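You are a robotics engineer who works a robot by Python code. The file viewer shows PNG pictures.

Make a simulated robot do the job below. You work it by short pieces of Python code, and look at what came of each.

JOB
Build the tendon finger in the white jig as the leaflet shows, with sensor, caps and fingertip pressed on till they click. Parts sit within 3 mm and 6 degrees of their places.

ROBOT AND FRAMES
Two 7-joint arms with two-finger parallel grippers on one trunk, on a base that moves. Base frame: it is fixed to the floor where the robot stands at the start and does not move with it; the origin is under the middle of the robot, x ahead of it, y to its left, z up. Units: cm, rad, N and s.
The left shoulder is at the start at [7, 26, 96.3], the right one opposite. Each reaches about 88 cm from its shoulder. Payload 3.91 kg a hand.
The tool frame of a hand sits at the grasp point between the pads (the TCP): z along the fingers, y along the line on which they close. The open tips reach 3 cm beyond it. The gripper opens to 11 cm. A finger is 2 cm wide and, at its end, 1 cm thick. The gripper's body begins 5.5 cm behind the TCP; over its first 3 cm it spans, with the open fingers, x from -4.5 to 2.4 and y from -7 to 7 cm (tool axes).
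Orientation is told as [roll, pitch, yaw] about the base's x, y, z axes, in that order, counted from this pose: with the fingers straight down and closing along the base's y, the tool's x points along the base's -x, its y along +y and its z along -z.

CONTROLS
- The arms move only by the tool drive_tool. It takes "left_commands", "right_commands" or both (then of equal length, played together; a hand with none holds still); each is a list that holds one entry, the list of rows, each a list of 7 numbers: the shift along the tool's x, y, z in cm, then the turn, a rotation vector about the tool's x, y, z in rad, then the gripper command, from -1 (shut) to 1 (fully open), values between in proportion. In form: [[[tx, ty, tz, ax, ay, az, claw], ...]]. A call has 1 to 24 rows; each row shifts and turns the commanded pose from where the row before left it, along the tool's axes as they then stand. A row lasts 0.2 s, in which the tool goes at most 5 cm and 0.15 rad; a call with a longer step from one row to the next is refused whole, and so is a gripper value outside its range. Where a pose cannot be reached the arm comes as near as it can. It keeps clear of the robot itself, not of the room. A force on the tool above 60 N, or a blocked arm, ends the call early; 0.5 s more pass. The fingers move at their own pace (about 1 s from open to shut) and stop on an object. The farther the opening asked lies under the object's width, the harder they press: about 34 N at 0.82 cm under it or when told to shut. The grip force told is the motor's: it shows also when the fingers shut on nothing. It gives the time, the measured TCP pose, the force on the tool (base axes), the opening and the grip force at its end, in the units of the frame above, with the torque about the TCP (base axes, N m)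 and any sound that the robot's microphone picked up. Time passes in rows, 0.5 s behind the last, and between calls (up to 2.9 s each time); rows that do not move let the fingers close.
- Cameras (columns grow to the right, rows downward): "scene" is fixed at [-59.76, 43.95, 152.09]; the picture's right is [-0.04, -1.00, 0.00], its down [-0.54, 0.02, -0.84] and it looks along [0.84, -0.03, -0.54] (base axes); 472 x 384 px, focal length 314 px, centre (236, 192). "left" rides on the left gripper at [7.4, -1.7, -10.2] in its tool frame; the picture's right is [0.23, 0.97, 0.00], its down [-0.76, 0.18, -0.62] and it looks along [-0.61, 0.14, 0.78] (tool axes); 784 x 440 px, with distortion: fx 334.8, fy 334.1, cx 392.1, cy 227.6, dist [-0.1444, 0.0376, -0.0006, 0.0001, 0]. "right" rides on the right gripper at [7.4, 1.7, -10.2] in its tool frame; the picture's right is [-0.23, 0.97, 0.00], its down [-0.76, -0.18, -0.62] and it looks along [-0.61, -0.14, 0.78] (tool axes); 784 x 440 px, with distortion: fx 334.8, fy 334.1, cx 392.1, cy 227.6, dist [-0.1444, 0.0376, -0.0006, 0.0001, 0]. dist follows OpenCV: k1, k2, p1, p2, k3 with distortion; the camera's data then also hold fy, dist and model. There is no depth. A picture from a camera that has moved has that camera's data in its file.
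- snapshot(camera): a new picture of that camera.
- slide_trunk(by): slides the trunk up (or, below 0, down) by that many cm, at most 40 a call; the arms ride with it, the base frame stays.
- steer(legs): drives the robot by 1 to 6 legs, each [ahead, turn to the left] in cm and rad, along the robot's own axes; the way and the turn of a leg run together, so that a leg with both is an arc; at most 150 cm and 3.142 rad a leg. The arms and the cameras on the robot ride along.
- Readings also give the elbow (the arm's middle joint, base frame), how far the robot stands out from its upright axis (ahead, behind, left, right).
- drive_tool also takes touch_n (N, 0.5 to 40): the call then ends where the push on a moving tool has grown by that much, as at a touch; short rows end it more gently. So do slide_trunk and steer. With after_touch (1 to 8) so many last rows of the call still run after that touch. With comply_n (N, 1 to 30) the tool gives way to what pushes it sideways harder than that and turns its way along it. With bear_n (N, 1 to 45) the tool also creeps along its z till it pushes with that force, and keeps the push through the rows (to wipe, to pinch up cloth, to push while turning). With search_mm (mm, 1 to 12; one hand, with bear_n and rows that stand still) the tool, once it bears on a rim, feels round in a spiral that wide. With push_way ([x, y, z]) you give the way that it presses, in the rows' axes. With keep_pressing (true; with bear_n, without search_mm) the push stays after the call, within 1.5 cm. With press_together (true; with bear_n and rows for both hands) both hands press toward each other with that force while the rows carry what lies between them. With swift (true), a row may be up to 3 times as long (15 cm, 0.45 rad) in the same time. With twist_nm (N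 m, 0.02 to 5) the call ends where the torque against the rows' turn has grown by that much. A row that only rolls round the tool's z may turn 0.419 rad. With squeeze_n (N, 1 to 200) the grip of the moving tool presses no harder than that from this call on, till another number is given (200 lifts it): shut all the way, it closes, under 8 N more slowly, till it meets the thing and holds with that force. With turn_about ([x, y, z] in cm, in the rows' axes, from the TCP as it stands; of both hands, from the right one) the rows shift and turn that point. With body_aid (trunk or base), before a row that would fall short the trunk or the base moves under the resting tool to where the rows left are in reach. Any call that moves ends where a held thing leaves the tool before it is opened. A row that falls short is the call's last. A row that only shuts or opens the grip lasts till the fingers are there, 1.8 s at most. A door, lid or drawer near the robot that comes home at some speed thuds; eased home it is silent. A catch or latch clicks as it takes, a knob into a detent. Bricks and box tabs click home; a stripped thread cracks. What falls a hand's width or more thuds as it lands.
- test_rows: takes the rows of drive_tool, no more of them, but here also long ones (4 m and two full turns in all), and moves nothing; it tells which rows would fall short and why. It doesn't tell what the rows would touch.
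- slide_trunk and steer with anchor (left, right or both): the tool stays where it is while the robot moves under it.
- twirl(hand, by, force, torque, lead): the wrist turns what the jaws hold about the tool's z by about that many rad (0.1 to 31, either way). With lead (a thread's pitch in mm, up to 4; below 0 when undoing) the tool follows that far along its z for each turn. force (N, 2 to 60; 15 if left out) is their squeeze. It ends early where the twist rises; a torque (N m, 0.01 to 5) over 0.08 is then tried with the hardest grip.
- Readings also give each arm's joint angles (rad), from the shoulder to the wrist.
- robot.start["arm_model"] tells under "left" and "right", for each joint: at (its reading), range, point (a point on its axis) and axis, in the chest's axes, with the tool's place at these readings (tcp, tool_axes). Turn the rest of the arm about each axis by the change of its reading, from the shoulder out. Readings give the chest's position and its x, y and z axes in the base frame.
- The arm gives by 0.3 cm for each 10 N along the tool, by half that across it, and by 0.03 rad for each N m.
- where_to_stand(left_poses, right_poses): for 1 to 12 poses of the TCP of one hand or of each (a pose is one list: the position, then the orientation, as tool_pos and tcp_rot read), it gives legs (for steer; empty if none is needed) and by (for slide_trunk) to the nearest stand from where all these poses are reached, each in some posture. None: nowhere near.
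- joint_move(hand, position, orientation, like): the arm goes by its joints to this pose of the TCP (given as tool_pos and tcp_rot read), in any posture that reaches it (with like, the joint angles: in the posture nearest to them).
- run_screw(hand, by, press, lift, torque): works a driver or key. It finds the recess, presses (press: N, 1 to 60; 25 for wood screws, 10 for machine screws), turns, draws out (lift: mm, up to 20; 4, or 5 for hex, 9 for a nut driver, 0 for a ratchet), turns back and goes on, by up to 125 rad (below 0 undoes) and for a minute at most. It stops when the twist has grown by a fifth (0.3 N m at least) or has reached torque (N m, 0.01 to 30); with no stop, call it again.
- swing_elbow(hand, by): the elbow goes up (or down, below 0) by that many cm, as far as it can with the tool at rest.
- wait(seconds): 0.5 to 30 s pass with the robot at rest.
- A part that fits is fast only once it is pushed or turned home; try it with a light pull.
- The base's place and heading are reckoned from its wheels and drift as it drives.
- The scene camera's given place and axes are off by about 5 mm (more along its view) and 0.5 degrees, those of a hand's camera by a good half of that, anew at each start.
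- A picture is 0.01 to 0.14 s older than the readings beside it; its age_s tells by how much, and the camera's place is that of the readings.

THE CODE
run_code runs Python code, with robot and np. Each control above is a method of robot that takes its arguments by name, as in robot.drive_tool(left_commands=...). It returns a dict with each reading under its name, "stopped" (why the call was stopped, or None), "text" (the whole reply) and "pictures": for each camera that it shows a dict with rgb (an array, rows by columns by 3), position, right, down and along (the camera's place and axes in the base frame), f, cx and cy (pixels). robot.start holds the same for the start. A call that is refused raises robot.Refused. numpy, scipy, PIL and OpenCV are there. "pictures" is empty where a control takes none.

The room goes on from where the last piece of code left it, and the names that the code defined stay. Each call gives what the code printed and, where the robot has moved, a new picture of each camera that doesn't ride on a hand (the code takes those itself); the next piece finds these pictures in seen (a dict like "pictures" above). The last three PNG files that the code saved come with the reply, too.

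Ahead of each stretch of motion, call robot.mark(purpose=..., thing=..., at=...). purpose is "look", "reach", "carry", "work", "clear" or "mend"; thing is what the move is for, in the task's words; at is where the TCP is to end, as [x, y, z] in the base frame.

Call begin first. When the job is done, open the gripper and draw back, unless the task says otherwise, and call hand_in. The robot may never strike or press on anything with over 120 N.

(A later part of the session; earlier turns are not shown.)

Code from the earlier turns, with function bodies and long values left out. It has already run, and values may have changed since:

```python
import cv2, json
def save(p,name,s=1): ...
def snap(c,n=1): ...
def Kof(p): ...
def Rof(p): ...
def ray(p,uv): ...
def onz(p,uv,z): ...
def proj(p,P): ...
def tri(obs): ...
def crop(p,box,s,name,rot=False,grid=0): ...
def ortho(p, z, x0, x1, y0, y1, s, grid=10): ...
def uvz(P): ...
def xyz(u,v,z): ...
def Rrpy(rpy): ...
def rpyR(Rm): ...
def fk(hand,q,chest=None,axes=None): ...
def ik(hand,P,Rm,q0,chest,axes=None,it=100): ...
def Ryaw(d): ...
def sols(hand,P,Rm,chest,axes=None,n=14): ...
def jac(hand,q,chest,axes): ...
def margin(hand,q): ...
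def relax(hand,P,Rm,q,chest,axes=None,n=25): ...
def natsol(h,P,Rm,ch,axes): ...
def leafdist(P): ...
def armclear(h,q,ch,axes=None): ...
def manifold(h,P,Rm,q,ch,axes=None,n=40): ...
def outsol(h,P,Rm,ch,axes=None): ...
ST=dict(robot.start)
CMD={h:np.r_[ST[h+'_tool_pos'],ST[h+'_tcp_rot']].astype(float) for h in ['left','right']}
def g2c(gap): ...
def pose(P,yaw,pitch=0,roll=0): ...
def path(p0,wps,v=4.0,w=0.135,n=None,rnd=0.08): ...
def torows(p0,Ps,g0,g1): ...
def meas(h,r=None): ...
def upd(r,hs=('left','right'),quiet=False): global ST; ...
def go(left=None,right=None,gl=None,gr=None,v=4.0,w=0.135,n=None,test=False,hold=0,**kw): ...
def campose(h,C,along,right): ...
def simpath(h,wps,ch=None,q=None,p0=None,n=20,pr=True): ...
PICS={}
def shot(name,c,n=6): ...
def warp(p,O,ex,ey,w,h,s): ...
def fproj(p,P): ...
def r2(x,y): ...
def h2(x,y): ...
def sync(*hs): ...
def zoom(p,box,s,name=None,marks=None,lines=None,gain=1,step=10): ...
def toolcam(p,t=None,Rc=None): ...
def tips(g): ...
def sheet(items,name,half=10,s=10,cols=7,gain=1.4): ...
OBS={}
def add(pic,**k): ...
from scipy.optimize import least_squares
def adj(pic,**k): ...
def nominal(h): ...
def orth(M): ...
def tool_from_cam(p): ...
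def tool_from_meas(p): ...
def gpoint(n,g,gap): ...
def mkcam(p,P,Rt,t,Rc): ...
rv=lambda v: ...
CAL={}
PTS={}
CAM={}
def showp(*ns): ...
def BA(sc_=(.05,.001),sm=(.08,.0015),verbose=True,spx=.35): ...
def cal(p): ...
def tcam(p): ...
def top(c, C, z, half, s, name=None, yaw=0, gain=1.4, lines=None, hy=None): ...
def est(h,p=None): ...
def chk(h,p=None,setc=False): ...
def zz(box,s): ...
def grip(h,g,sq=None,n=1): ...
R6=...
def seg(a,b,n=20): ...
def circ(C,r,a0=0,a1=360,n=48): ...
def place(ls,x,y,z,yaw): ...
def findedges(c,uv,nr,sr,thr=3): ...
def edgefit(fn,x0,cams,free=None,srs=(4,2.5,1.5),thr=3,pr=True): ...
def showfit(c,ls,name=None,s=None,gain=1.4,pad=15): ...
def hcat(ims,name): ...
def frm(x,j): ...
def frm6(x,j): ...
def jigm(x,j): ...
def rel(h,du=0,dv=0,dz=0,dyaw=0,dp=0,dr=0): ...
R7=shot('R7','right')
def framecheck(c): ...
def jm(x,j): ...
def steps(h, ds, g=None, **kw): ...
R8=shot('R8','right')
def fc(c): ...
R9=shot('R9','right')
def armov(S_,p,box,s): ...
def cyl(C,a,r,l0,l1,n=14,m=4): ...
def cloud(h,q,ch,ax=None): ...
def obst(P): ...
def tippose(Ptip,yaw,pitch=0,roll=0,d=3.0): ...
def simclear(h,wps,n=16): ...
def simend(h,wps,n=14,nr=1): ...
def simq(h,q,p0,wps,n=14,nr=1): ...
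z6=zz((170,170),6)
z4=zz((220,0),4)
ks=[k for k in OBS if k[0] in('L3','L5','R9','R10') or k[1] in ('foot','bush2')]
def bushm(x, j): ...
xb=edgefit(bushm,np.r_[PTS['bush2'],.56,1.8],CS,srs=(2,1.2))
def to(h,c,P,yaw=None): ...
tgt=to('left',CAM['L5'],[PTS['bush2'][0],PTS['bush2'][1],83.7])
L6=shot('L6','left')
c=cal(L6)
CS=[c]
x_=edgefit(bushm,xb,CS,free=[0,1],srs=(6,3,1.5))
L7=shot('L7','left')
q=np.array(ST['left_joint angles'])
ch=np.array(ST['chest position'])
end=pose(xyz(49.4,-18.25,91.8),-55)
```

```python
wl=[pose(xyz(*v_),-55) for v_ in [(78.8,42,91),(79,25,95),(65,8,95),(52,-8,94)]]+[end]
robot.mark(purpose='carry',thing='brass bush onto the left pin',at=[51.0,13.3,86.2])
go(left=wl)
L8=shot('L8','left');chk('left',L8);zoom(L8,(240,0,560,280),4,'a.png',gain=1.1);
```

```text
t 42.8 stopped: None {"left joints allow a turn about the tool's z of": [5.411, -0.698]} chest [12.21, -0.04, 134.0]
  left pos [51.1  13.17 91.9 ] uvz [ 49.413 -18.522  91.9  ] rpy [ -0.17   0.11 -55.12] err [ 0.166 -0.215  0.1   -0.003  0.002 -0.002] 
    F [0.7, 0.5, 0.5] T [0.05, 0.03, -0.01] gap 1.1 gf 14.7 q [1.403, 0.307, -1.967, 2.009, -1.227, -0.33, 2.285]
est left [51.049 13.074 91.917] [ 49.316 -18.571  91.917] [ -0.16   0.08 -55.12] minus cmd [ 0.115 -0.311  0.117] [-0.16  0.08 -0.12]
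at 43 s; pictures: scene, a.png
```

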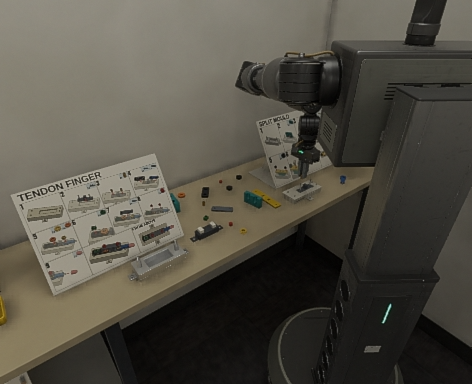

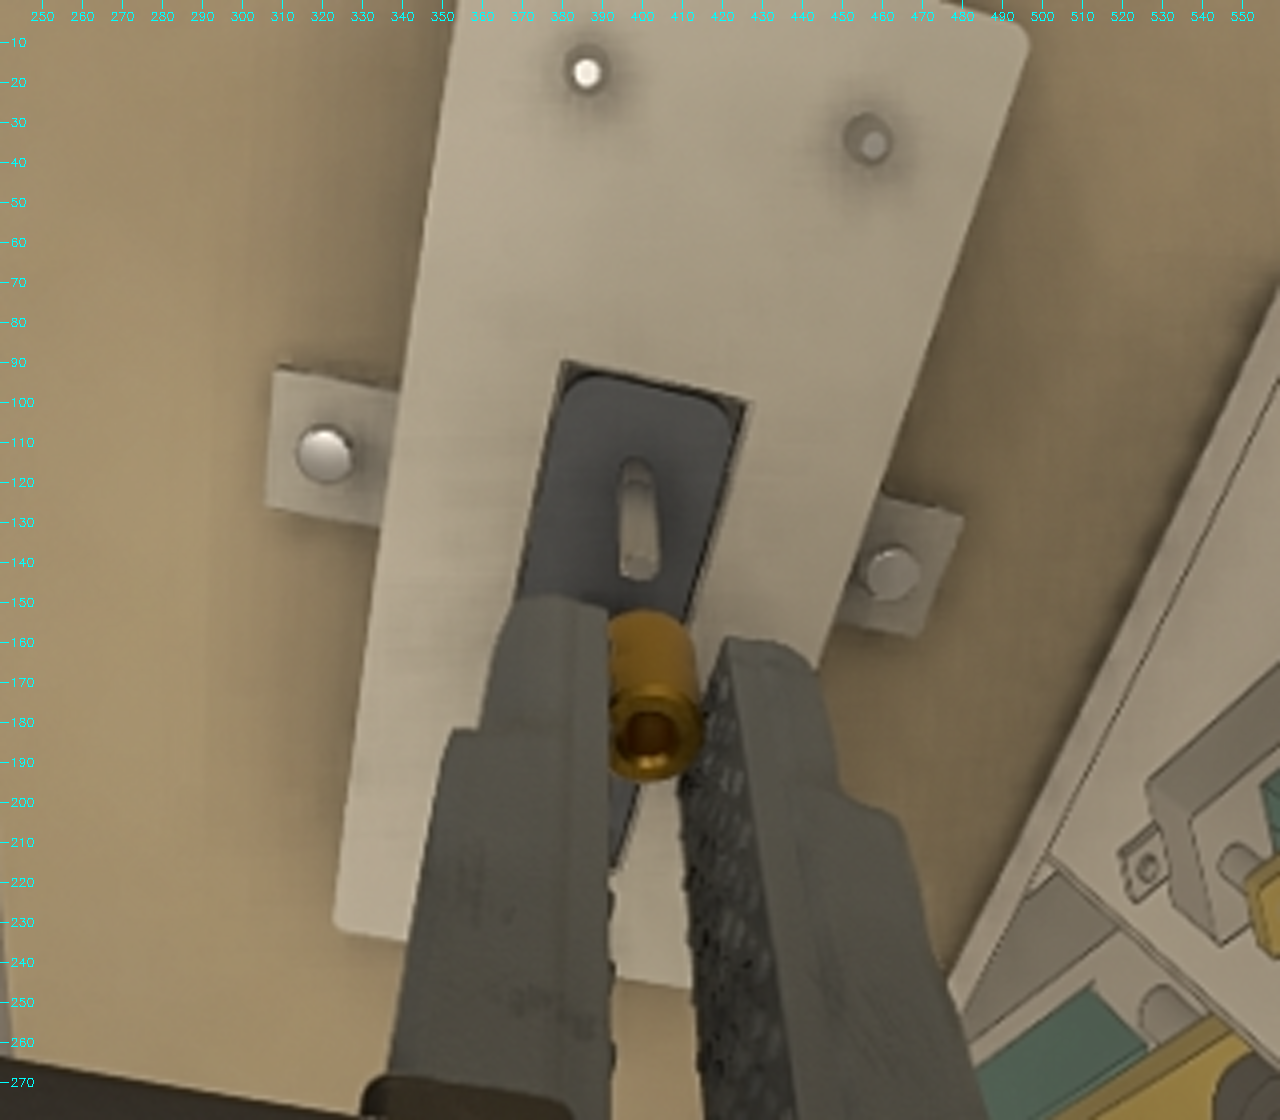

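```python
JY=-54.5;JO=np.r_[xyz(49.41,-16.98,82.33)];JQ=rv([0,0,np.radians(JY)])
def J2W(p): return np.array(p,float)@JQ.T+JO
def W2J(p): return (np.array(p,float)-JO)@JQ
JP=np.array([7.10,2.83,11.08,1.70,4.05,5.76,-2.1,-5.55,8.8])
def jigl(x,pocket=True):
    W=x[0]/2;t0,t1,tw,tz=x[3:7]
    ls=[seg((x[7]+.4,s*W,0),(x[2]-.4,s*W,0),70) for s in(-1,1)]+[seg((e,-3.1,0),(e,3.1,0),36) for e in(x[2],x[7])]
    for s in(-1,1): ls+=[seg((t0+.2,s*tw,tz),(t1-.2,s*tw,tz),14),seg((t1,s*(tw-1.1),tz),(t1,s*(tw-.2),tz),10)]
    if pocket: ls+=[seg((0,-1.2,0),(0,1.2,0),14)]
    return [J2W(l) for l in ls]
def boxp(x,y,z): return np.array([[a,b,c_] for a in x for b in y for c_ in z],float)
def maskof(c,tb=(),jb=()):
    m=np.zeros((440,784),np.uint8);g=c['gap']/2;tc=tcam(c)
    H=[fproj(tc,boxp((-1.15,1.15),(s*(g-.1),s*(g+1.35)),(3.1,.5))) for s in(-1,1)]+[fproj(tc,boxp((-1.2,1.2),(s*(g-.1),s*(g+2.0)),(1.2,-5.5))) for s in(-1,1)]
    H+=[fproj(tc,b) for b in tb]+[fproj(c,J2W(b)) for b in jb]
    for hh in H: cv2.fillConvexPoly(m,cv2.convexHull(np.clip(hh,-2000,2000).astype(np.int32)),1)
    l=[(0,215),(784,318),(784,440),(0,440)] if c['hand']=='left' else [(0,330),(784,205),(784,440),(0,440)]
    cv2.fillConvexPoly(m,np.array(l,np.int32),1);return cv2.dilate(m,np.ones((5,5),np.uint8))
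def movecam(c,d): return mkcam(c,c['P']+d[:3],rv(d[3:])@c['Rt'],*CAL[c['hand']])
def jigfit(cs,masks,freep=(),srs=(7,4,2,1.2),pocket=True,pr=True):
    n=len(cs);x=np.r_[np.zeros(6*n),JP[list(freep)]]
    def par(x): p=JP.copy();p[list(freep)]=x[6*n:];return p
    for sr in srs:
        T=[]
        for j,c in enumerate(cs):
            cc=movecam(c,x[6*j:6*j+6]);E=[];N=[];K=[]
            for l in jigl(par(x),pocket):
                uv=fproj(cc,l);tg=np.gradient(uv,axis=0);tg/=np.linalg.norm(tg,axis=1,keepdims=True)+1e-9;nr=np.c_[tg[:,1],-tg[:,0]]
                e,ok=findedges(cc,uv,nr,sr,2.5);iu=np.clip(uv.round().astype(int),0,[783,439]);ok&=masks[j][iu[:,1],iu[:,0]]==0;E.append(e);N.append(nr);K.append(ok)
            T.append([np.concatenate(a) for a in(E,N,K)])
        def f(x):
            P=np.concatenate(jigl(par(x),pocket));res=[];k=max(.3,sr/3)
            for j,c in enumerate(cs):
                e,nr,ok=T[j];r_=((fproj(movecam(c,x[6*j:6*j+6]),P[ok])-e[ok])*nr[ok]).sum(1)
                res+=[np.sign(r_)*k*np.sqrt(np.log1p((r_/k)**2))/.7]
            return np.concatenate(res+[(x[:6*n].reshape(-1,6)/[.1,.1,.1,.001,.001,.002]).ravel()])
        s=least_squares(f,x,x_scale='jac');x=s.x
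    if pr:print('jigfit',x[:6*n].reshape(-1,6)*[1,1,1,1e3,1e3,1e3],'med %.2f'%(np.median(np.abs(s.fun))*.7),'n',[int(t[2].sum()) for t in T])
    out=[movecam(c,x[6*j:6*j+6]) for j,c in enumerate(cs)]
    for o_,t in zip(out,T):o_['ok']=t[2]
    return out,par(x)
def vis(c,pocket=True):
    out=[];k=0
    for l in jigl(JP,pocket):
        ok=c['ok'][k:k+len(l)];k+=len(l);idx=np.where(ok)[0]
        out+=[l[g] for g in np.split(idx,np.where(np.diff(idx)>1)[0]+1) if len(g)>1]
    return out
FB=[boxp((-4.4,4.4),(-1.35,1.35),(3.7,4.25)),boxp((-3.3,-2.7),(-.3,.3),(.2,4))]
JB=[boxp((1.1,7.8),(-.9,.9),(0,3.5))]
cs=[cal(p) for p in (R6,R7,R8,R9,L8)];ms=[maskof(c,FB) for c in cs[:3]]+[maskof(cs[3],jb=JB),maskof(cs[4],[boxp((-.7,.7),(-.6,.6),(2,3.9))],JB)]
cj,jp=jigfit(cs,ms,freep=(0,2,4,5,6,7));print(jp);JP=jp
c9,c8=cj[3],cj[4]
def frm9(x,j):
    h,ps=x[6],x[7]/2
    ls=[circ((-ps,0,h),.175,n=20),circ((ps,0,h),.175,n=20),seg((-.65,-.7,x[8]),(-.65,.7,x[8])),seg((.65,-.7,x[8]),(.65,.7,x[8])),seg((-.5,.85,x[8]),(.5,.85,x[8]))]
    return place(ls,*x[:4])
for zt in (85.7,85.8):print(zt,W2J(onz(c9,[OBS['R9','pinL'],OBS['R9','pinR']],zt)),W2J(onz(c8,zz((240,0),4)(641,566),zt)))
hcat([showfit(c8,vis(c8),s=3,gain=1),showfit(c9,vis(c9),s=3,gain=1)],'a.png')
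hcat([zoom(L8,(380,105,425,200),11,gain=1.3),zoom(R9,(350,45,380,80),14),zoom(R9,(376,135,406,178),14)],'b.png')
```

```text
jigfit [[ 0.086  0.083  0.039  0.208 -0.245 -0.198]
 [ 0.012  0.069 -0.064  0.16   0.102 -2.09 ]
 [ 0.035 -0.047 -0.039 -0.108  0.069 -1.047]
 [-0.036  0.019  0.026  0.085 -0.014 -0.193]
 [ 0.07   0.114 -0.009  0.102 -0.183  0.541]] med 0.10 n [139, 137, 126, 177, 160]
[ 7.179  2.83  11.194  1.7    3.969  5.752 -1.978 -5.569  8.8  ]
85.7 [[ 1.39  -0.002  3.37 ]
 [ 7.411 -0.029  3.37 ]] [1.41  0.003 3.37 ]
85.8 [[ 1.37   0.009  3.47 ]
 [ 7.358 -0.018  3.47 ]] [ 1.367 -0.01   3.47 ]
at 43 s; pictures: a.png, b.png
```

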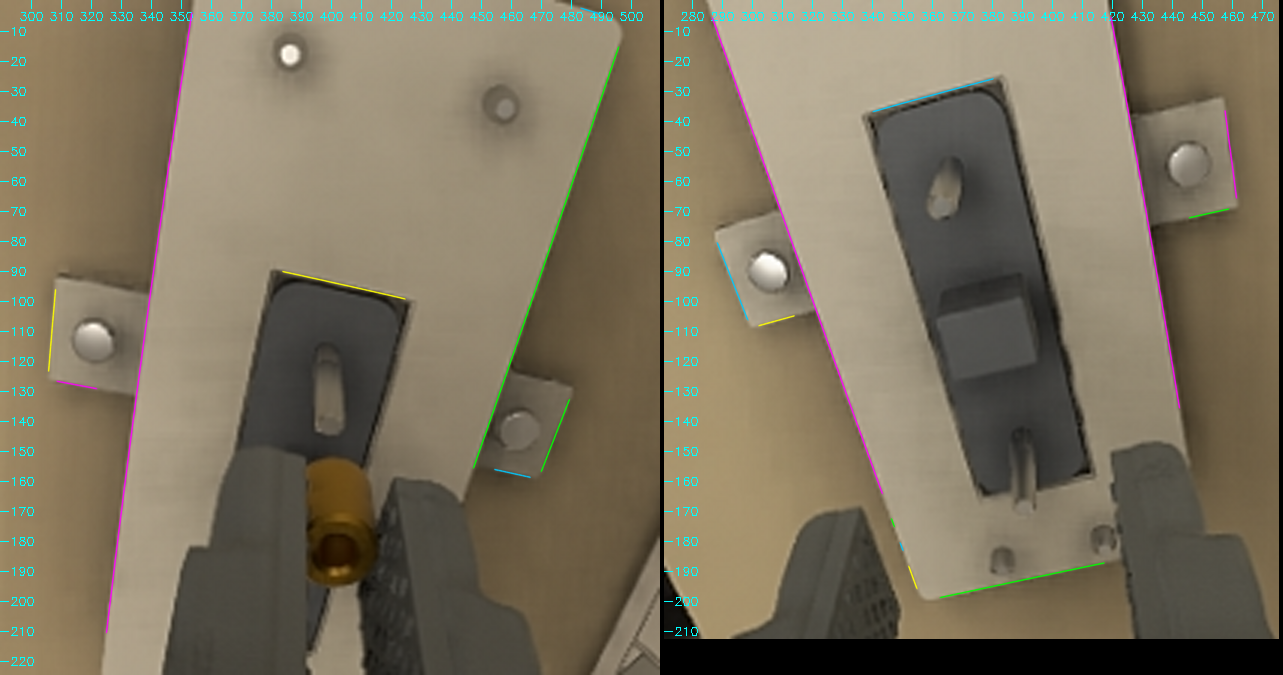

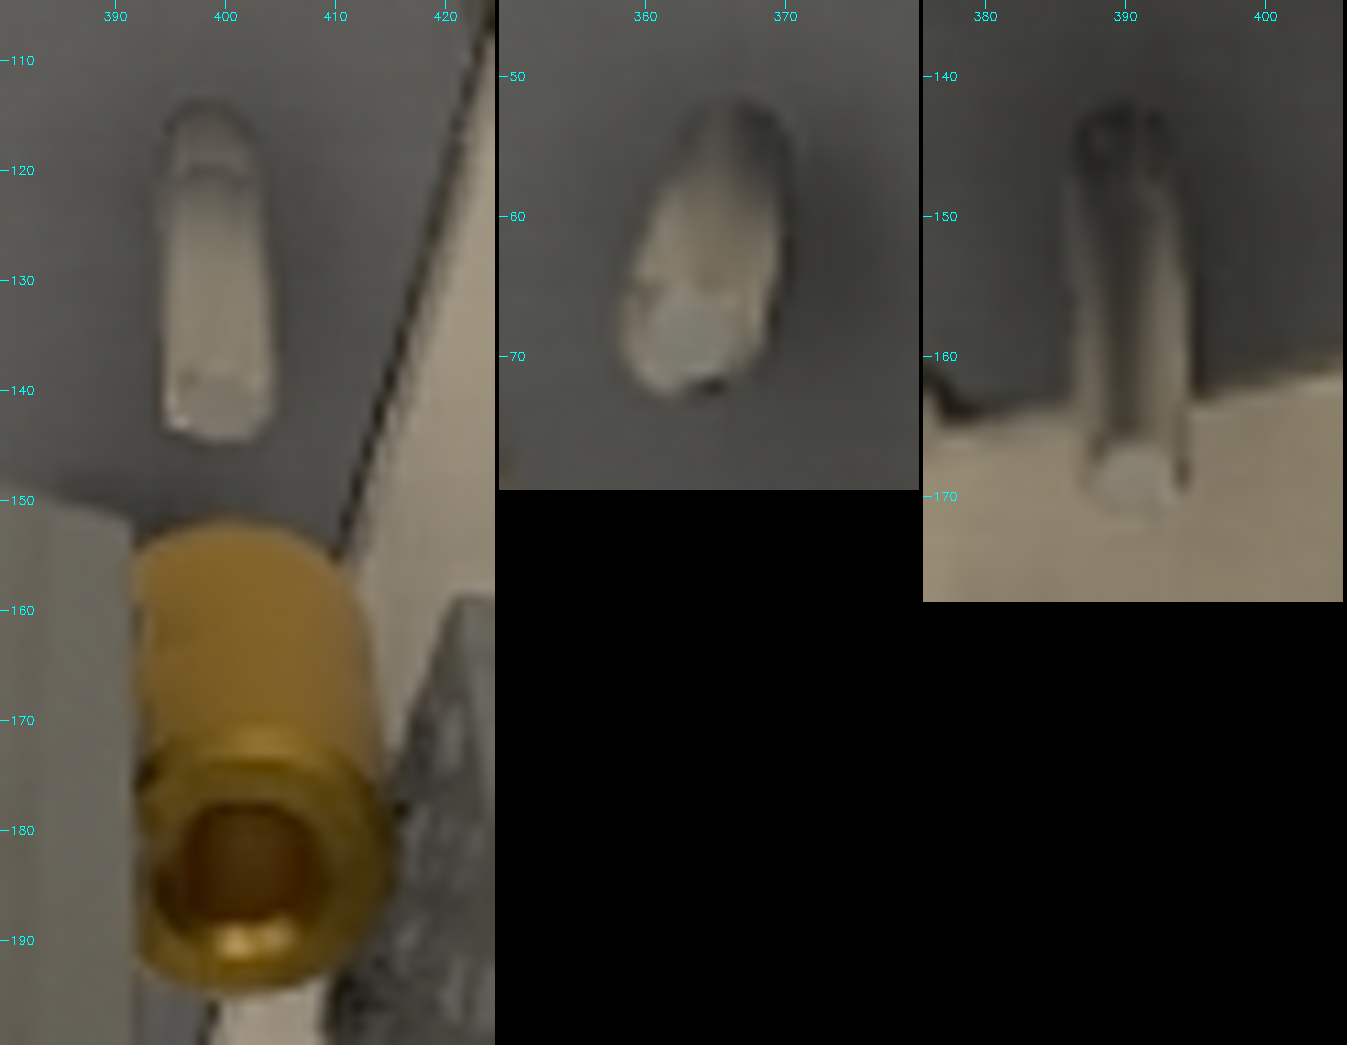

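```python
PINL=J2W((1.38,0,3.43));PINR=J2W((7.38,-.02,3.43))
def heldbush(p,zt):
    tc=tcam(p);a=np.degrees(np.arctan2(tc['position'][1],tc['position'][0]))
    def m(x,j): return [circ([x[0],x[1],zt+.04],.546,a+125,a+235,24),circ([x[2],x[3],zt+1.8-.0],.546,a-35,a+65,24)]
    x=edgefit(m,[.1,0,.1,0],[tc],srs=(4,2,1.2));return x,showfit(tc,m(x,0),pad=8,s=12)
xh,im=heldbush(L8,2.0);hcat([im],'a.png');print(onz(tcam(L8),(401.4,183.7),2.0))
HB=np.array([xh[2],xh[3],3.8])
def need(c,H,T):
    d=uvz(T-(c['P']+c['Rt']@H));print('need',d,'rpy',np.degrees(rpyR(c['Rt'])).round(2));return d
d=need(c8,HB,PINL)
```

```text
fit [ 0.115 -0.007  0.134 -0.03 ] med 0.14 n 48
[ 0.142 -0.036  2.   ]
need [ 0.023  0.018 -2.349] rpy [ -0.14   0.08 -55.09]
at 43 s; pictures: a.png
```

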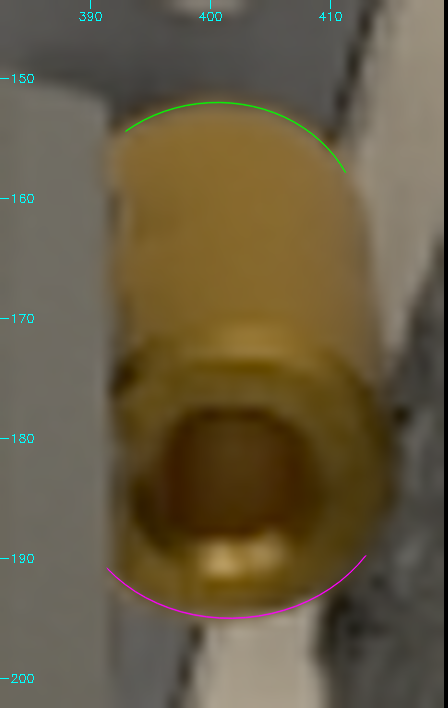

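```python
def jlook(name,h,tb=(),jb=None,pocket=True,show=True):
    p=shot(name,h,4);c=cal(p);(c,),_=jigfit([c],[maskof(c,tb,JB if jb is None else jb)],pocket=pocket)
    print('tcp in jig',W2J(c['P']))
    if show: zoom(c,(250,20,550,280),4,'a.png',lines=[fproj(c,l) for l in vis(c,pocket)],gain=1.2)
    return c
BB=[boxp((-.7,.7),(-.6,.6),(2,3.9))]
go(left=[rel('left',d[0],d[1],d[2]+.35)],v=1.0)
c=jlook('L9','left',BB);d=need(c,HB,PINL)
```

```text
t 44.0 stopped: None {"left joints allow a turn about the tool's z of": [5.411, -0.698]} chest [12.22, -0.02, 134.0]
  left pos [51.07 13.37 89.92] uvz [ 49.503 -18.34   89.92 ] rpy [ -0.17   0.06 -55.  ] err [ 0.128 -0.043  0.119 -0.003  0.001 -0.   ] 
    F [0.5, 0.0, -0.3] T [-0.02, 0.0, 0.0] gap 1.1 gf 14.1 q [1.361, 0.311, -1.979, 1.965, -1.201, -0.361, 2.239]
jigfit [[ 0.004 -0.006  0.053 -0.088 -0.24  -0.272]] med 0.11 n [167]
tcp in jig [1.408 0.076 7.633]
need [-0.039 -0.108 -0.403] rpy [ -0.12   0.03 -55.02]
at 44 s; pictures: scene, a.png
```

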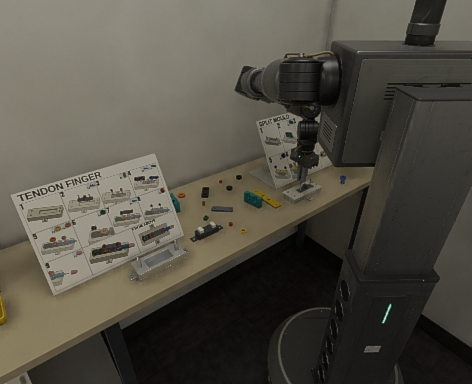

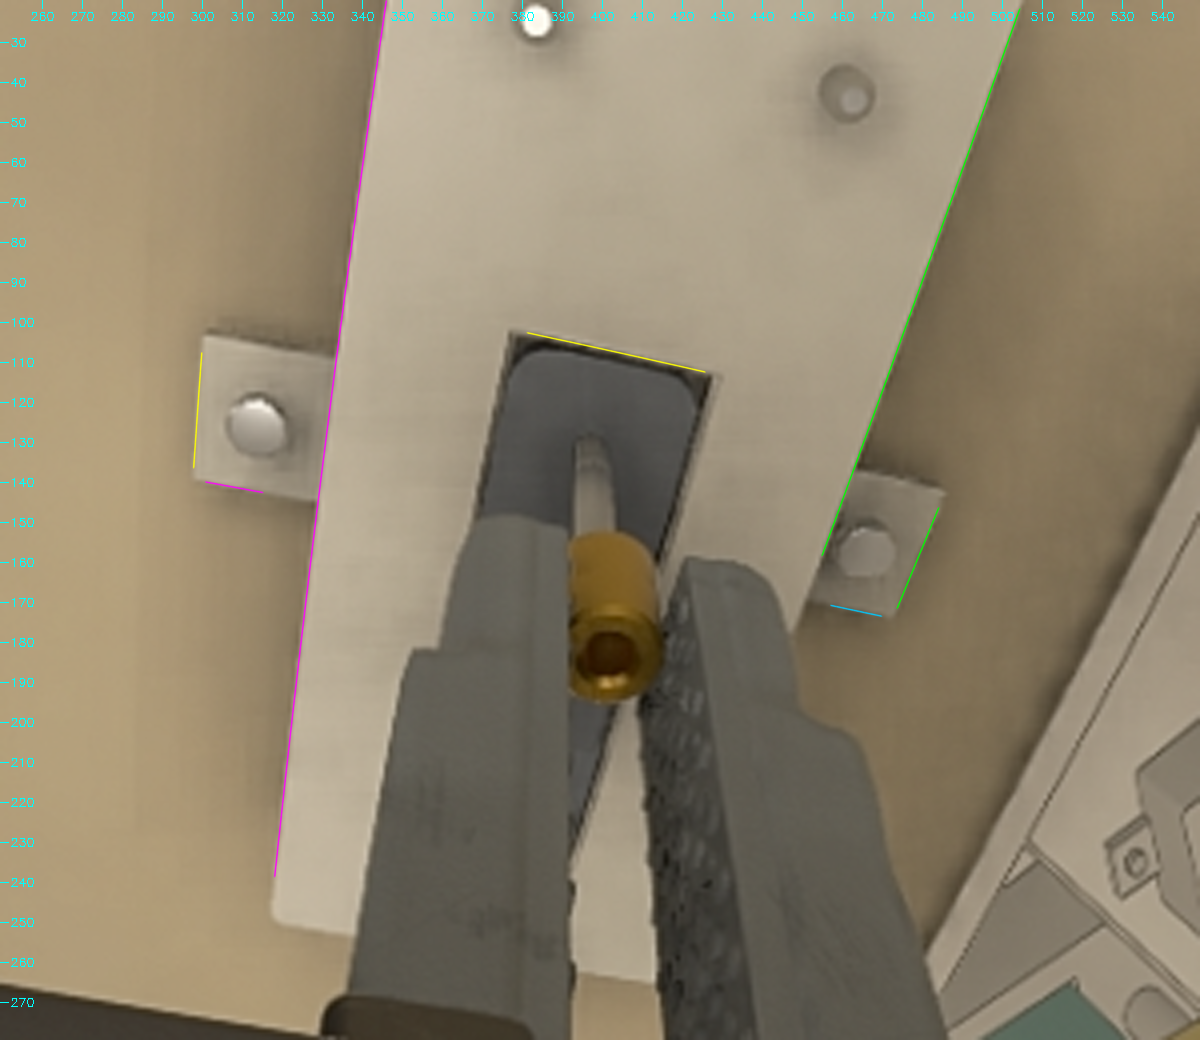

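```python
def insert(h,d,depth,touch=3,dyaw=0,over=.25):
    gap=-d[2]
    ds=[(d[0],d[1],-gap*.25,dyaw),(0,0,-gap*.4),(0,0,-gap*.35),(0,0,-.12),(0,0,-.15)];rem=depth-.27
    k=int(np.ceil(max(rem-.3,0)/.42))
    if k: ds+=[(0,0,-(rem-.3)/k)]*k;rem=.3
    k=int(np.ceil((rem+over)/.14));ds+=[(0,0,-(rem+over)/k)]*k
    print(len(ds),'rows');return steps(h,ds,touch_n=touch)
r=insert('left',d,3.43)
c=jlook('L10','left',BB);d=need(c,HB,PINL);heldbush(c,2.0);
```

```text
16 rows
t 47.4 stopped: stopped in row 15 (left hand): the force on the tool changed by as much as was asked; the commanded pose now lies on the row's line, as far along as the tool got {"left joints allow a turn about the tool's z of": [5.236, -0.873], 'stopped in row 15 (left hand)': "the force on the tool changed by as much as was asked; the commanded pose now lies on the row's line, as far along as the tool got"} chest [12.21, -0.03, 134.02]
  left pos [51.2  13.2  86.24] uvz [ 49.512 -18.554  86.24 ] rpy [ -0.06   0.   -55.06] err [ 0.228 -0.103  0.521 -0.001  0.    -0.001] 
    F [-0.5, 0.7, 0.2] T [0.01, -0.01, -0.05] gap 1.1 gf 14.9 q [1.299, 0.297, -2.021, 1.868, -1.129, -0.4, 2.15]
jigfit [[ 0.009  0.101 -0.012  0.131 -0.27   0.136]] med 0.10 n [146]
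tcp in jig [1.529 0.084 3.956]
need [-0.053  0.013  3.274] rpy [ -0.04   0.02 -55.07]
fit [ 0.123 -0.03   0.124 -0.034] med 0.28 n 44
at 47 s; pictures: scene, a.png
```

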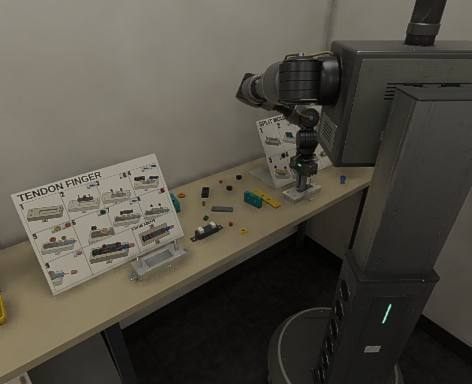

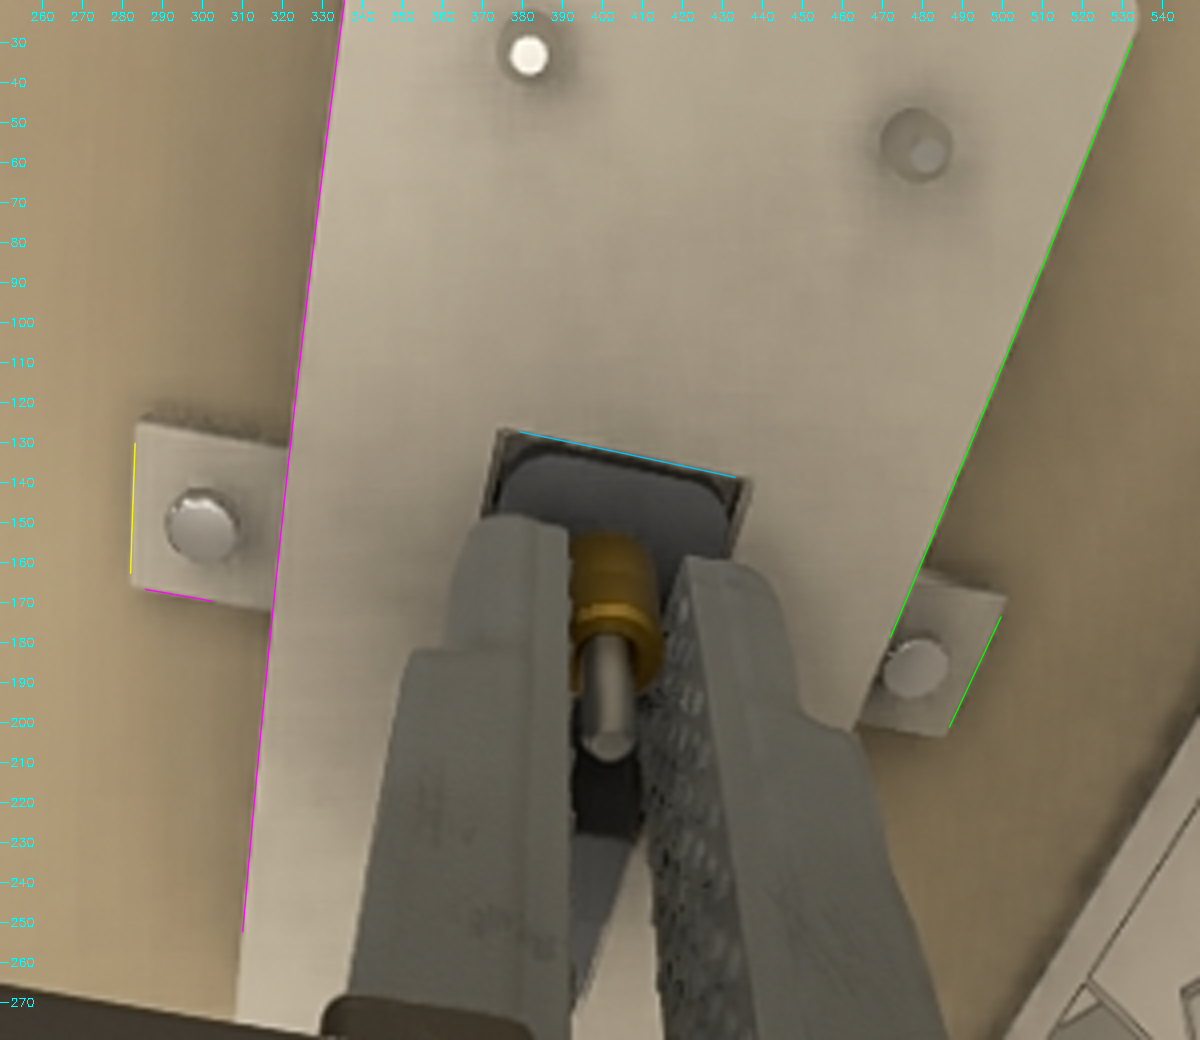

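```python
def U_(u,v,z,yaw=-55,pt=0,rl=0): return pose(xyz(u,v,z),yaw,pt,rl)
def mark(p,t,P): robot.mark(purpose=p,thing=t,at=[round(float(a),2) for a in P[:3]])
def trysim(h,wl):
    global ch
    ch=np.array(ST['chest position']);o_=simq(h,np.array(ST[h+'_joint angles']),CMD[h],wl,n=24,nr=1);print(o_[0].round(2),o_[1:])
    t=go(**{h:wl},test=True);return 'every row' in t['text'] and o_[2].min()>2
mark('clear','brass bush',rel('left',0,0,5))
grip('left',g2c(2.6))
u1,v1,_=uvz(PTS['bush1'])
wl=[rel('left',0,0,5.5),U_(52,-8,93),U_(65,14,92),U_(u1,v1,88)]
if trysim('left',wl):
    mark('reach','second brass bush',xyz(u1,v1,83.75))
    go(left=wl)
    p=shot('L11','left');chk('left',p);c=cal(p);CS=[c]
    x_=edgefit(bushm,np.r_[PTS['bush1'][:2],xb[2:]],CS,free=[0,1],srs=(6,3,1.5));print(uvz(x_[:3]))
    zoom(c,(100,0,700,300),2,'a.png',lines=[fproj(c,l) for l in bushm(x_,0)])
```

```text
t 48.0 stopped: None {'left_mean force': [-0.64, 0.22, 0.01], 'right_mean force': [0.09, 0.02, -0.25], "left joints allow a turn about the tool's z of": [5.236, -0.873]} chest [12.23, -0.04, 134.02]
  left pos [51.17 13.14 86.3 ] uvz [ 49.453 -18.586  86.3  ] rpy [ -0.11   0.06 -55.  ] err [ 0.009  0.006  0.002 -0.002  0.001 -0.   ] 
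    F [-0.6, 1.0, -0.2] T [-0.03, -0.01, 0.01] gap 2.62 gf 0.0 q [1.297, 0.295, -2.019, 1.866, -1.129, -0.4, 2.15]
[ 1.12  1.37 -1.81  1.83 -0.92 -0.25  1.  ] (0.0, array([ 6.7,  6.9, 15.9, 16.4]), 0.09)
14 rows; every row is in reach
t 51.4 stopped: None {"left joints allow a turn about the tool's z of": [4.014, -1.92]} chest [12.18, -0.07, 134.07]
  left pos [44.24 53.13 88.07] uvz [66.713 18.147 88.07 ] rpy [ -0.11  -0.11 -55.12] err [-0.234 -0.241  0.07  -0.002 -0.002 -0.002] 
    F [-0.3, -0.4, -0.3] T [-0.02, -0.01, -0.03] gap 2.62 gf 0.0 q [1.33, 1.361, -2.075, 1.848, -0.86, -0.232, 1.023]
est left [44.318 53.097 87.998] [66.759 18.075 87.998] [ -0.06  -0.06 -55.11] minus cmd [-0.156 -0.274 -0.002] [-0.06 -0.06 -0.11]
fit [44.157 53.428 81.791  0.546  1.867] med 0.68 n 53
[66.816 18.439 81.791]
at 51 s; pictures: scene, a.png
```

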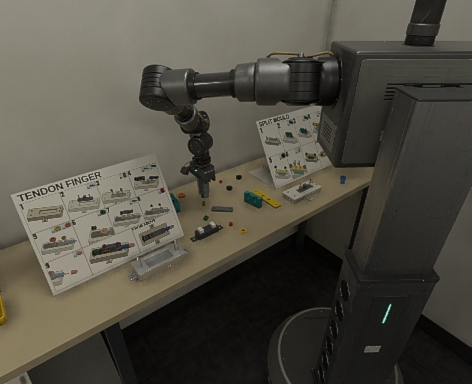

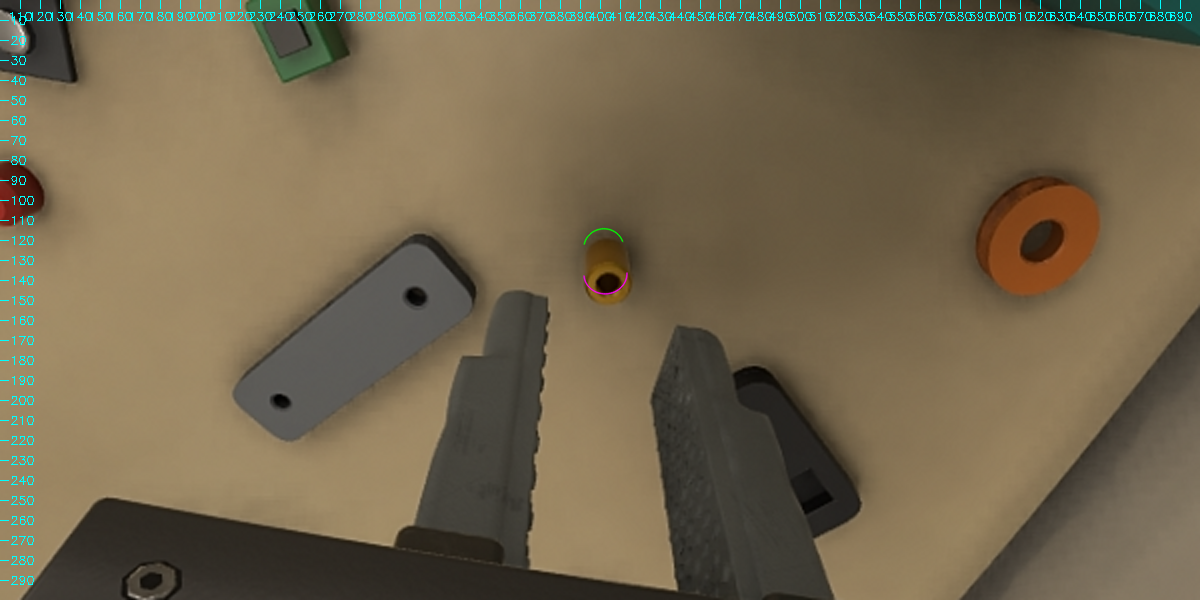

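```python
x_=edgefit(bushm,np.r_[onz(c,(403.6,141),81.79),xb[3:]],CS,free=[0,1],srs=(2,1.2));print(uvz(x_[:3]))
z2=zz((100,0),2)
add('L11',bush1=fproj(c,x_[:3])[0],ch1=z2(281,401),ch2=z2(416,296),oh=z2(1042,241))
sheet([(b,PICS['L11'],OBS['L11',b]) for b in('bush1','ch1','ch2','oh')],'b.png',half=16,s=8,cols=4)
BA(sc_=(.1,.001),sm=(.09,.0012),verbose=False);showp('bush1','ch1','ch2','oh','bh','chip')
c=CAM['L11'];P=onz(c,OBS['L11','bush1'],PTS['bush1'][2])
go(left=[to('left',c,[P[0],P[1],83.7])],v=1.6)
p=shot('L12','left');chk('left',p);c=cal(p)
zoom(c,(150,60,500,280),4,'a.png',marks=fproj(c,[PTS['ch1'],PTS['ch2'],PTS['bush1']]),gain=1.3);
```

```text
fit [44.413 53.304 81.79   0.546  1.867] med 0.33 n 52
[66.955 18.19  81.79 ]
cost 129.7 dof 242
bush1 [44.45  53.341 81.755] [67.006 18.198 81.755] [0.05  0.051 0.077]
ch1 [40.799 42.936 80.734] [58.048 11.77  80.734] [0.045 0.052 0.064]
ch2 [41.49  48.903 80.734] [62.036 16.261 80.734] [0.046 0.049 0.065]
oh [51.622 63.063 80.804] [78.458 22.049 80.804] [0.085 0.072 0.11 ]
bh [51.259 53.223 80.928] [72.517 14.197 80.928] [0.059 0.051 0.075]
chip [35.23  52.089 81.378] [58.736 22.461 81.378] [0.048 0.054 0.072]
t 52.9 stopped: None {"left joints allow a turn about the tool's z of": [4.014, -1.92]} chest [12.38, -0.05, 133.93]
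  left pos [44.42 53.56 83.62] uvz [67.107 18.396 83.62 ] rpy [ -0.11  -0.06 -55.12] err [-0.173 -0.001 -0.05  -0.002 -0.001 -0.002] 
    F [-0.9, 1.2, -0.8] T [0.02, -0.02, 0.0] gap 2.62 gf 0.1 q [1.251, 1.278, -2.149, 1.735, -0.703, -0.216, 0.995]
est left [44.449 53.461 83.645] [67.075 18.298 83.645] [ -0.13  -0.06 -55.12] minus cmd [-0.144 -0.099 -0.025] [-0.13 -0.06 -0.12]
at 53 s; pictures: scene, b.png, a.png
```

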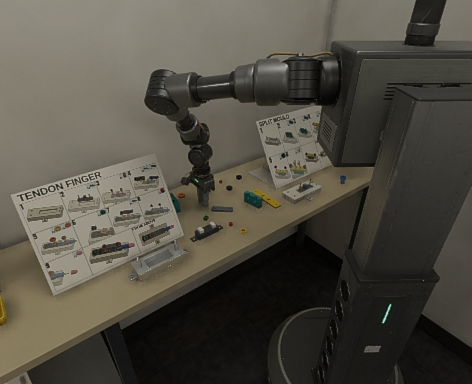

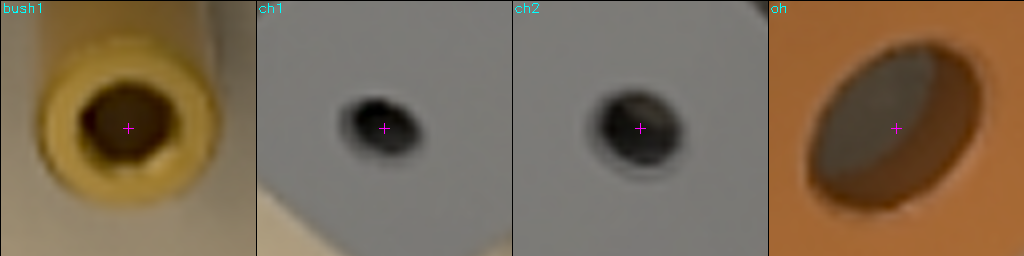

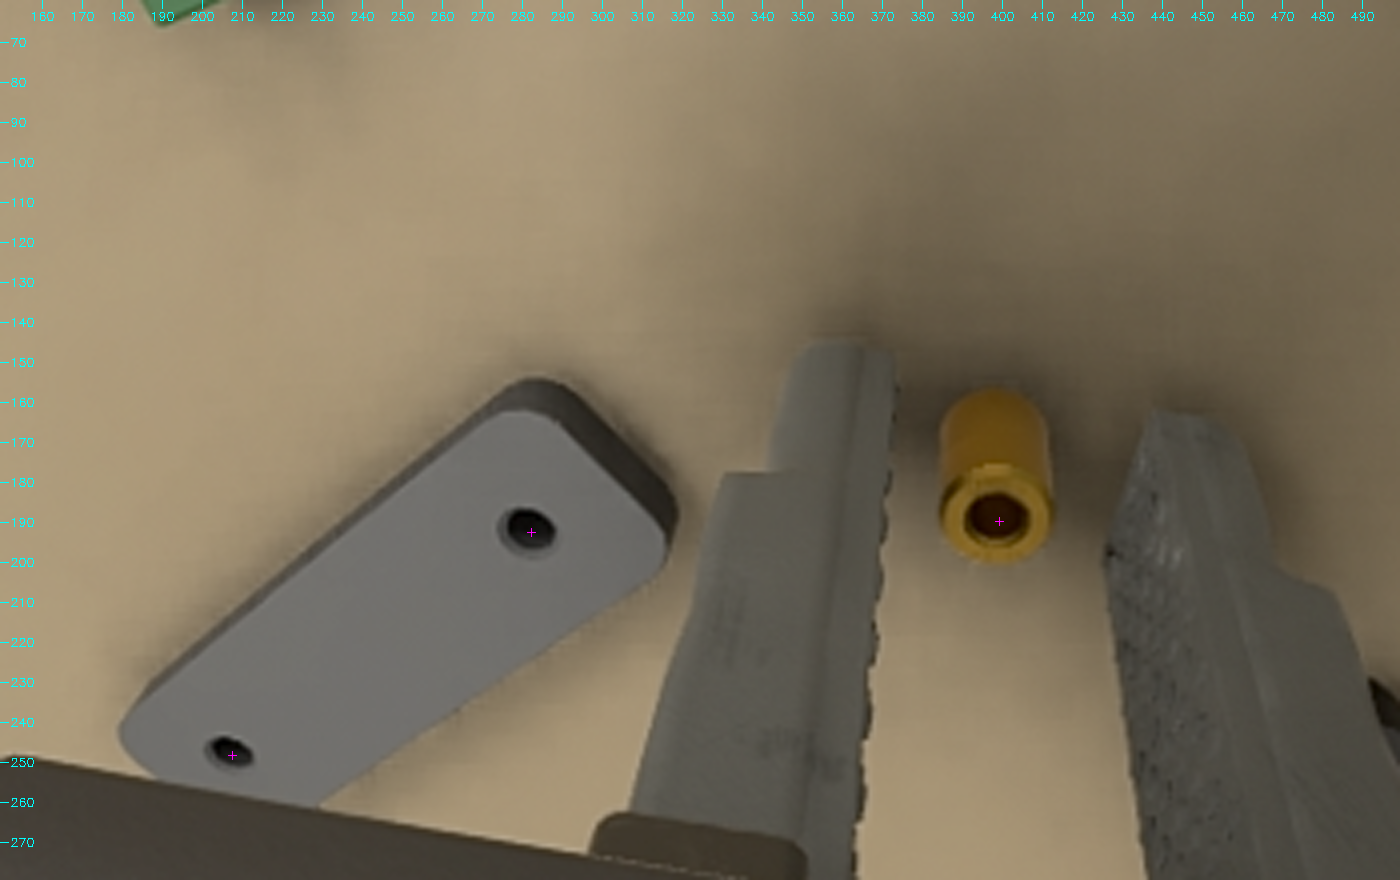

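```python
z4=zz((150,60),4);add('L12',ch1=z4(229,754),ch2=z4(528,533),bush1=z4(997,521))
BA(sc_=(.1,.001),sm=(.09,.0012),verbose=False);zt=CAM['L12']['P'][2]-PTS['bush1'][2];print('top in tool',zt)
r=grip('left',-1,15)
uR,vR,_=uvz(PINR);uL,vL,_=uvz(PINL)
wl=[rel('left',0,0,5),U_(64,13,92),U_(51,-8,93),U_(uR,vR+.3,93),U_(uR,vR+.25,85.76+.6+zt+1.8)]
if 1.0<r['left_finger_gap']<1.2 and trysim('left',wl):
    mark('carry','second brass bush onto the right pin',xyz(uR,vR,86.05))
    go(left=wl)
    c=jlook('L13','left',BB)
    tc=tcam(c);a=np.degrees(np.arctan2(tc['position'][1],tc['position'][0]))
    m=lambda x,j:[circ([x[0],x[1],zt+.04],.546,a+125,a+235,24),circ([x[2],x[3],zt+1.8],.546,a-35,a+65,24)]
    x0=onz(tc,(401.5,190.5),zt);xh=edgefit(m,[x0[0],-.02,x0[0],-.02],[tc],srs=(2,1.2));showfit(tc,m(xh,0),'b.png',pad=8,s=12)
    HB=np.array([xh[2],xh[3],zt+1.8]);d=need(c,HB,PINR)
```

```text
cost 132.8 dof 254
top in tool 1.878658863422956
t 54.3 stopped: None {'left_mean force': [-0.02, -0.26, 0.07], 'right_mean force': [-0.07, -0.01, 0.2], "left joints allow a turn about the tool's z of": [4.014, -1.92]} chest [12.38, -0.05, 133.93]
  left pos [44.46 53.55 83.64] uvz [67.135 18.364 83.64 ] rpy [ -0.11  -0.06 -55.12] err [-0.133 -0.011 -0.03  -0.002 -0.001 -0.002] 
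    F [0.6, 0.2, 0.3] T [-0.01, 0.03, 0.03] gap 1.11 gf 14.6 q [1.251, 1.278, -2.147, 1.735, -0.705, -0.215, 0.995]
[ 1.46  0.15 -2.1   1.81 -1.06 -0.23  2.24] (0.0, array([ 6.6,  8.2, 15.5, 16.3]), 0.13)
16 rows; every row is in reach
t 58.0 stopped: None {"left joints allow a turn about the tool's z of": [5.411, -0.873]} chest [12.3, -0.09, 134.11]
  left pos [54.33  8.7  90.2 ] uvz [ 49.495 -24.036  90.2  ] rpy [ -0.11   0.11 -55.06] err [-0.01   0.084  0.161 -0.002  0.002 -0.001] 
    F [-0.3, -0.2, -1.3] T [0.04, 0.01, 0.01] gap 1.11 gf 14.1 q [1.386, 0.185, -1.969, 1.789, -1.183, -0.267, 2.196]
jigfit [[-0.009  0.009 -0.044  0.198 -0.154 -0.704]] med 0.10 n [126]
tcp in jig [7.105 0.013 7.837]
fit [-0.112  0.009 -0.053  0.02 ] med 0.13 n 48
need [-0.046 -0.23  -0.728] rpy [ -0.07   0.12 -55.13]
at 58 s; pictures: scene, a.png, b.png
```

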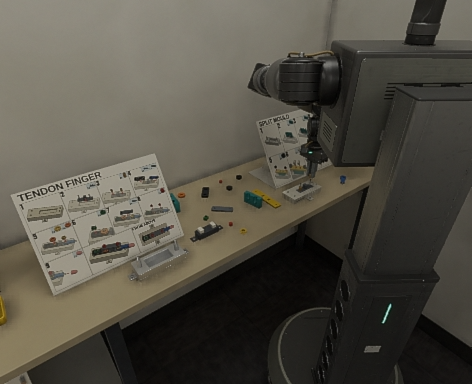

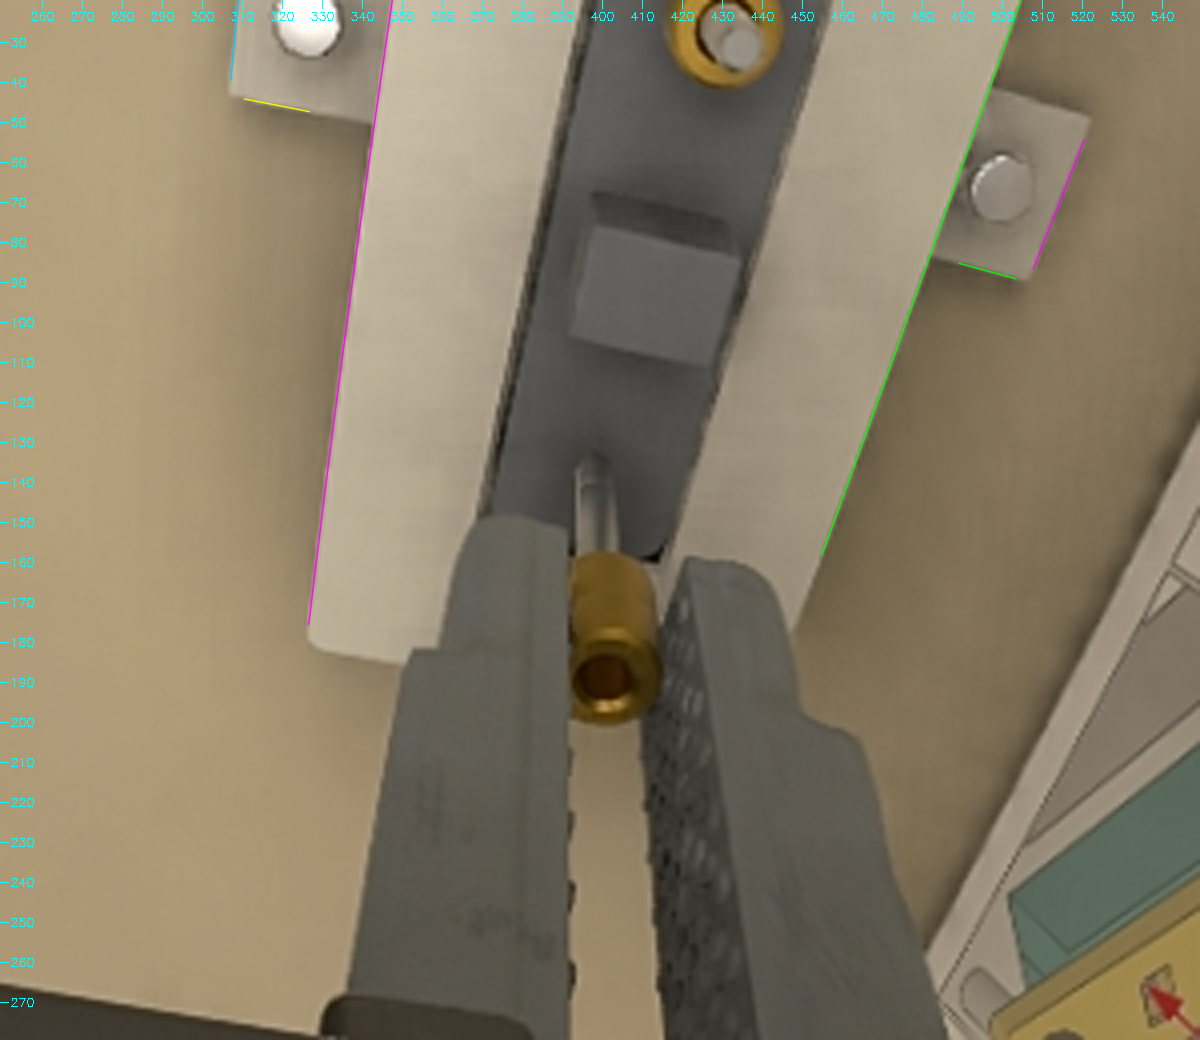

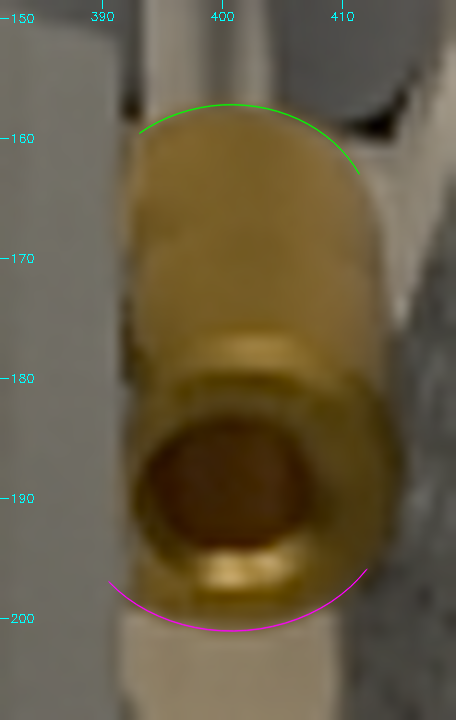

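```python
pl=W2J(onz(c,zz((250,20),4)(741,48),PINL[2]));print('left pin now',pl)
if np.linalg.norm(pl[:2]-[1.38,0])<.15:
    PINL=J2W((pl[0],pl[1],3.43));PINR=J2W((pl[0]+6.0,-.02,3.43))
    HB=np.array([-.07,0.0,zt+1.8]);d=need(c,HB,PINR)
    r=insert('left',d,3.43)
    c=jlook('L14','left',BB);d=need(c,HB,PINR)
```

```text
left pin now [1.443 0.044 3.43 ]
need [-0.025 -0.276 -0.728] rpy [ -0.07   0.12 -55.13]
16 rows
t 61.8 stopped: stopped in row 16 (left hand): the force on the tool changed by as much as was asked; the commanded pose now lies on the row's line, as far along as the tool got {"left joints allow a turn about the tool's z of": [5.236, -1.047], 'stopped in row 16 (left hand)': "the force on the tool changed by as much as was asked; the commanded pose now lies on the row's line, as far along as the tool got"} chest [12.29, -0.08, 134.11]
  left pos [54.63  8.34 86.02] uvz [ 49.534 -24.503  86.02 ] rpy [ -0.11   0.   -55.06] err [ 0.153 -0.036  0.39  -0.002  0.    -0.001] 
    F [-0.9, 0.0, -0.3] T [-0.01, -0.01, 0.0] gap 1.11 gf 14.7 q [1.304, 0.168, -1.998, 1.674, -1.124, -0.309, 2.103]
jigfit [[-0.005  0.041 -0.038  0.124 -0.143 -0.274]] med 0.11 n [121]
tcp in jig [7.419 0.016 3.659]
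need [-0.031  0.044  3.449] rpy [ -0.07   0.01 -55.09]
at 62 s; pictures: scene, a.png
```

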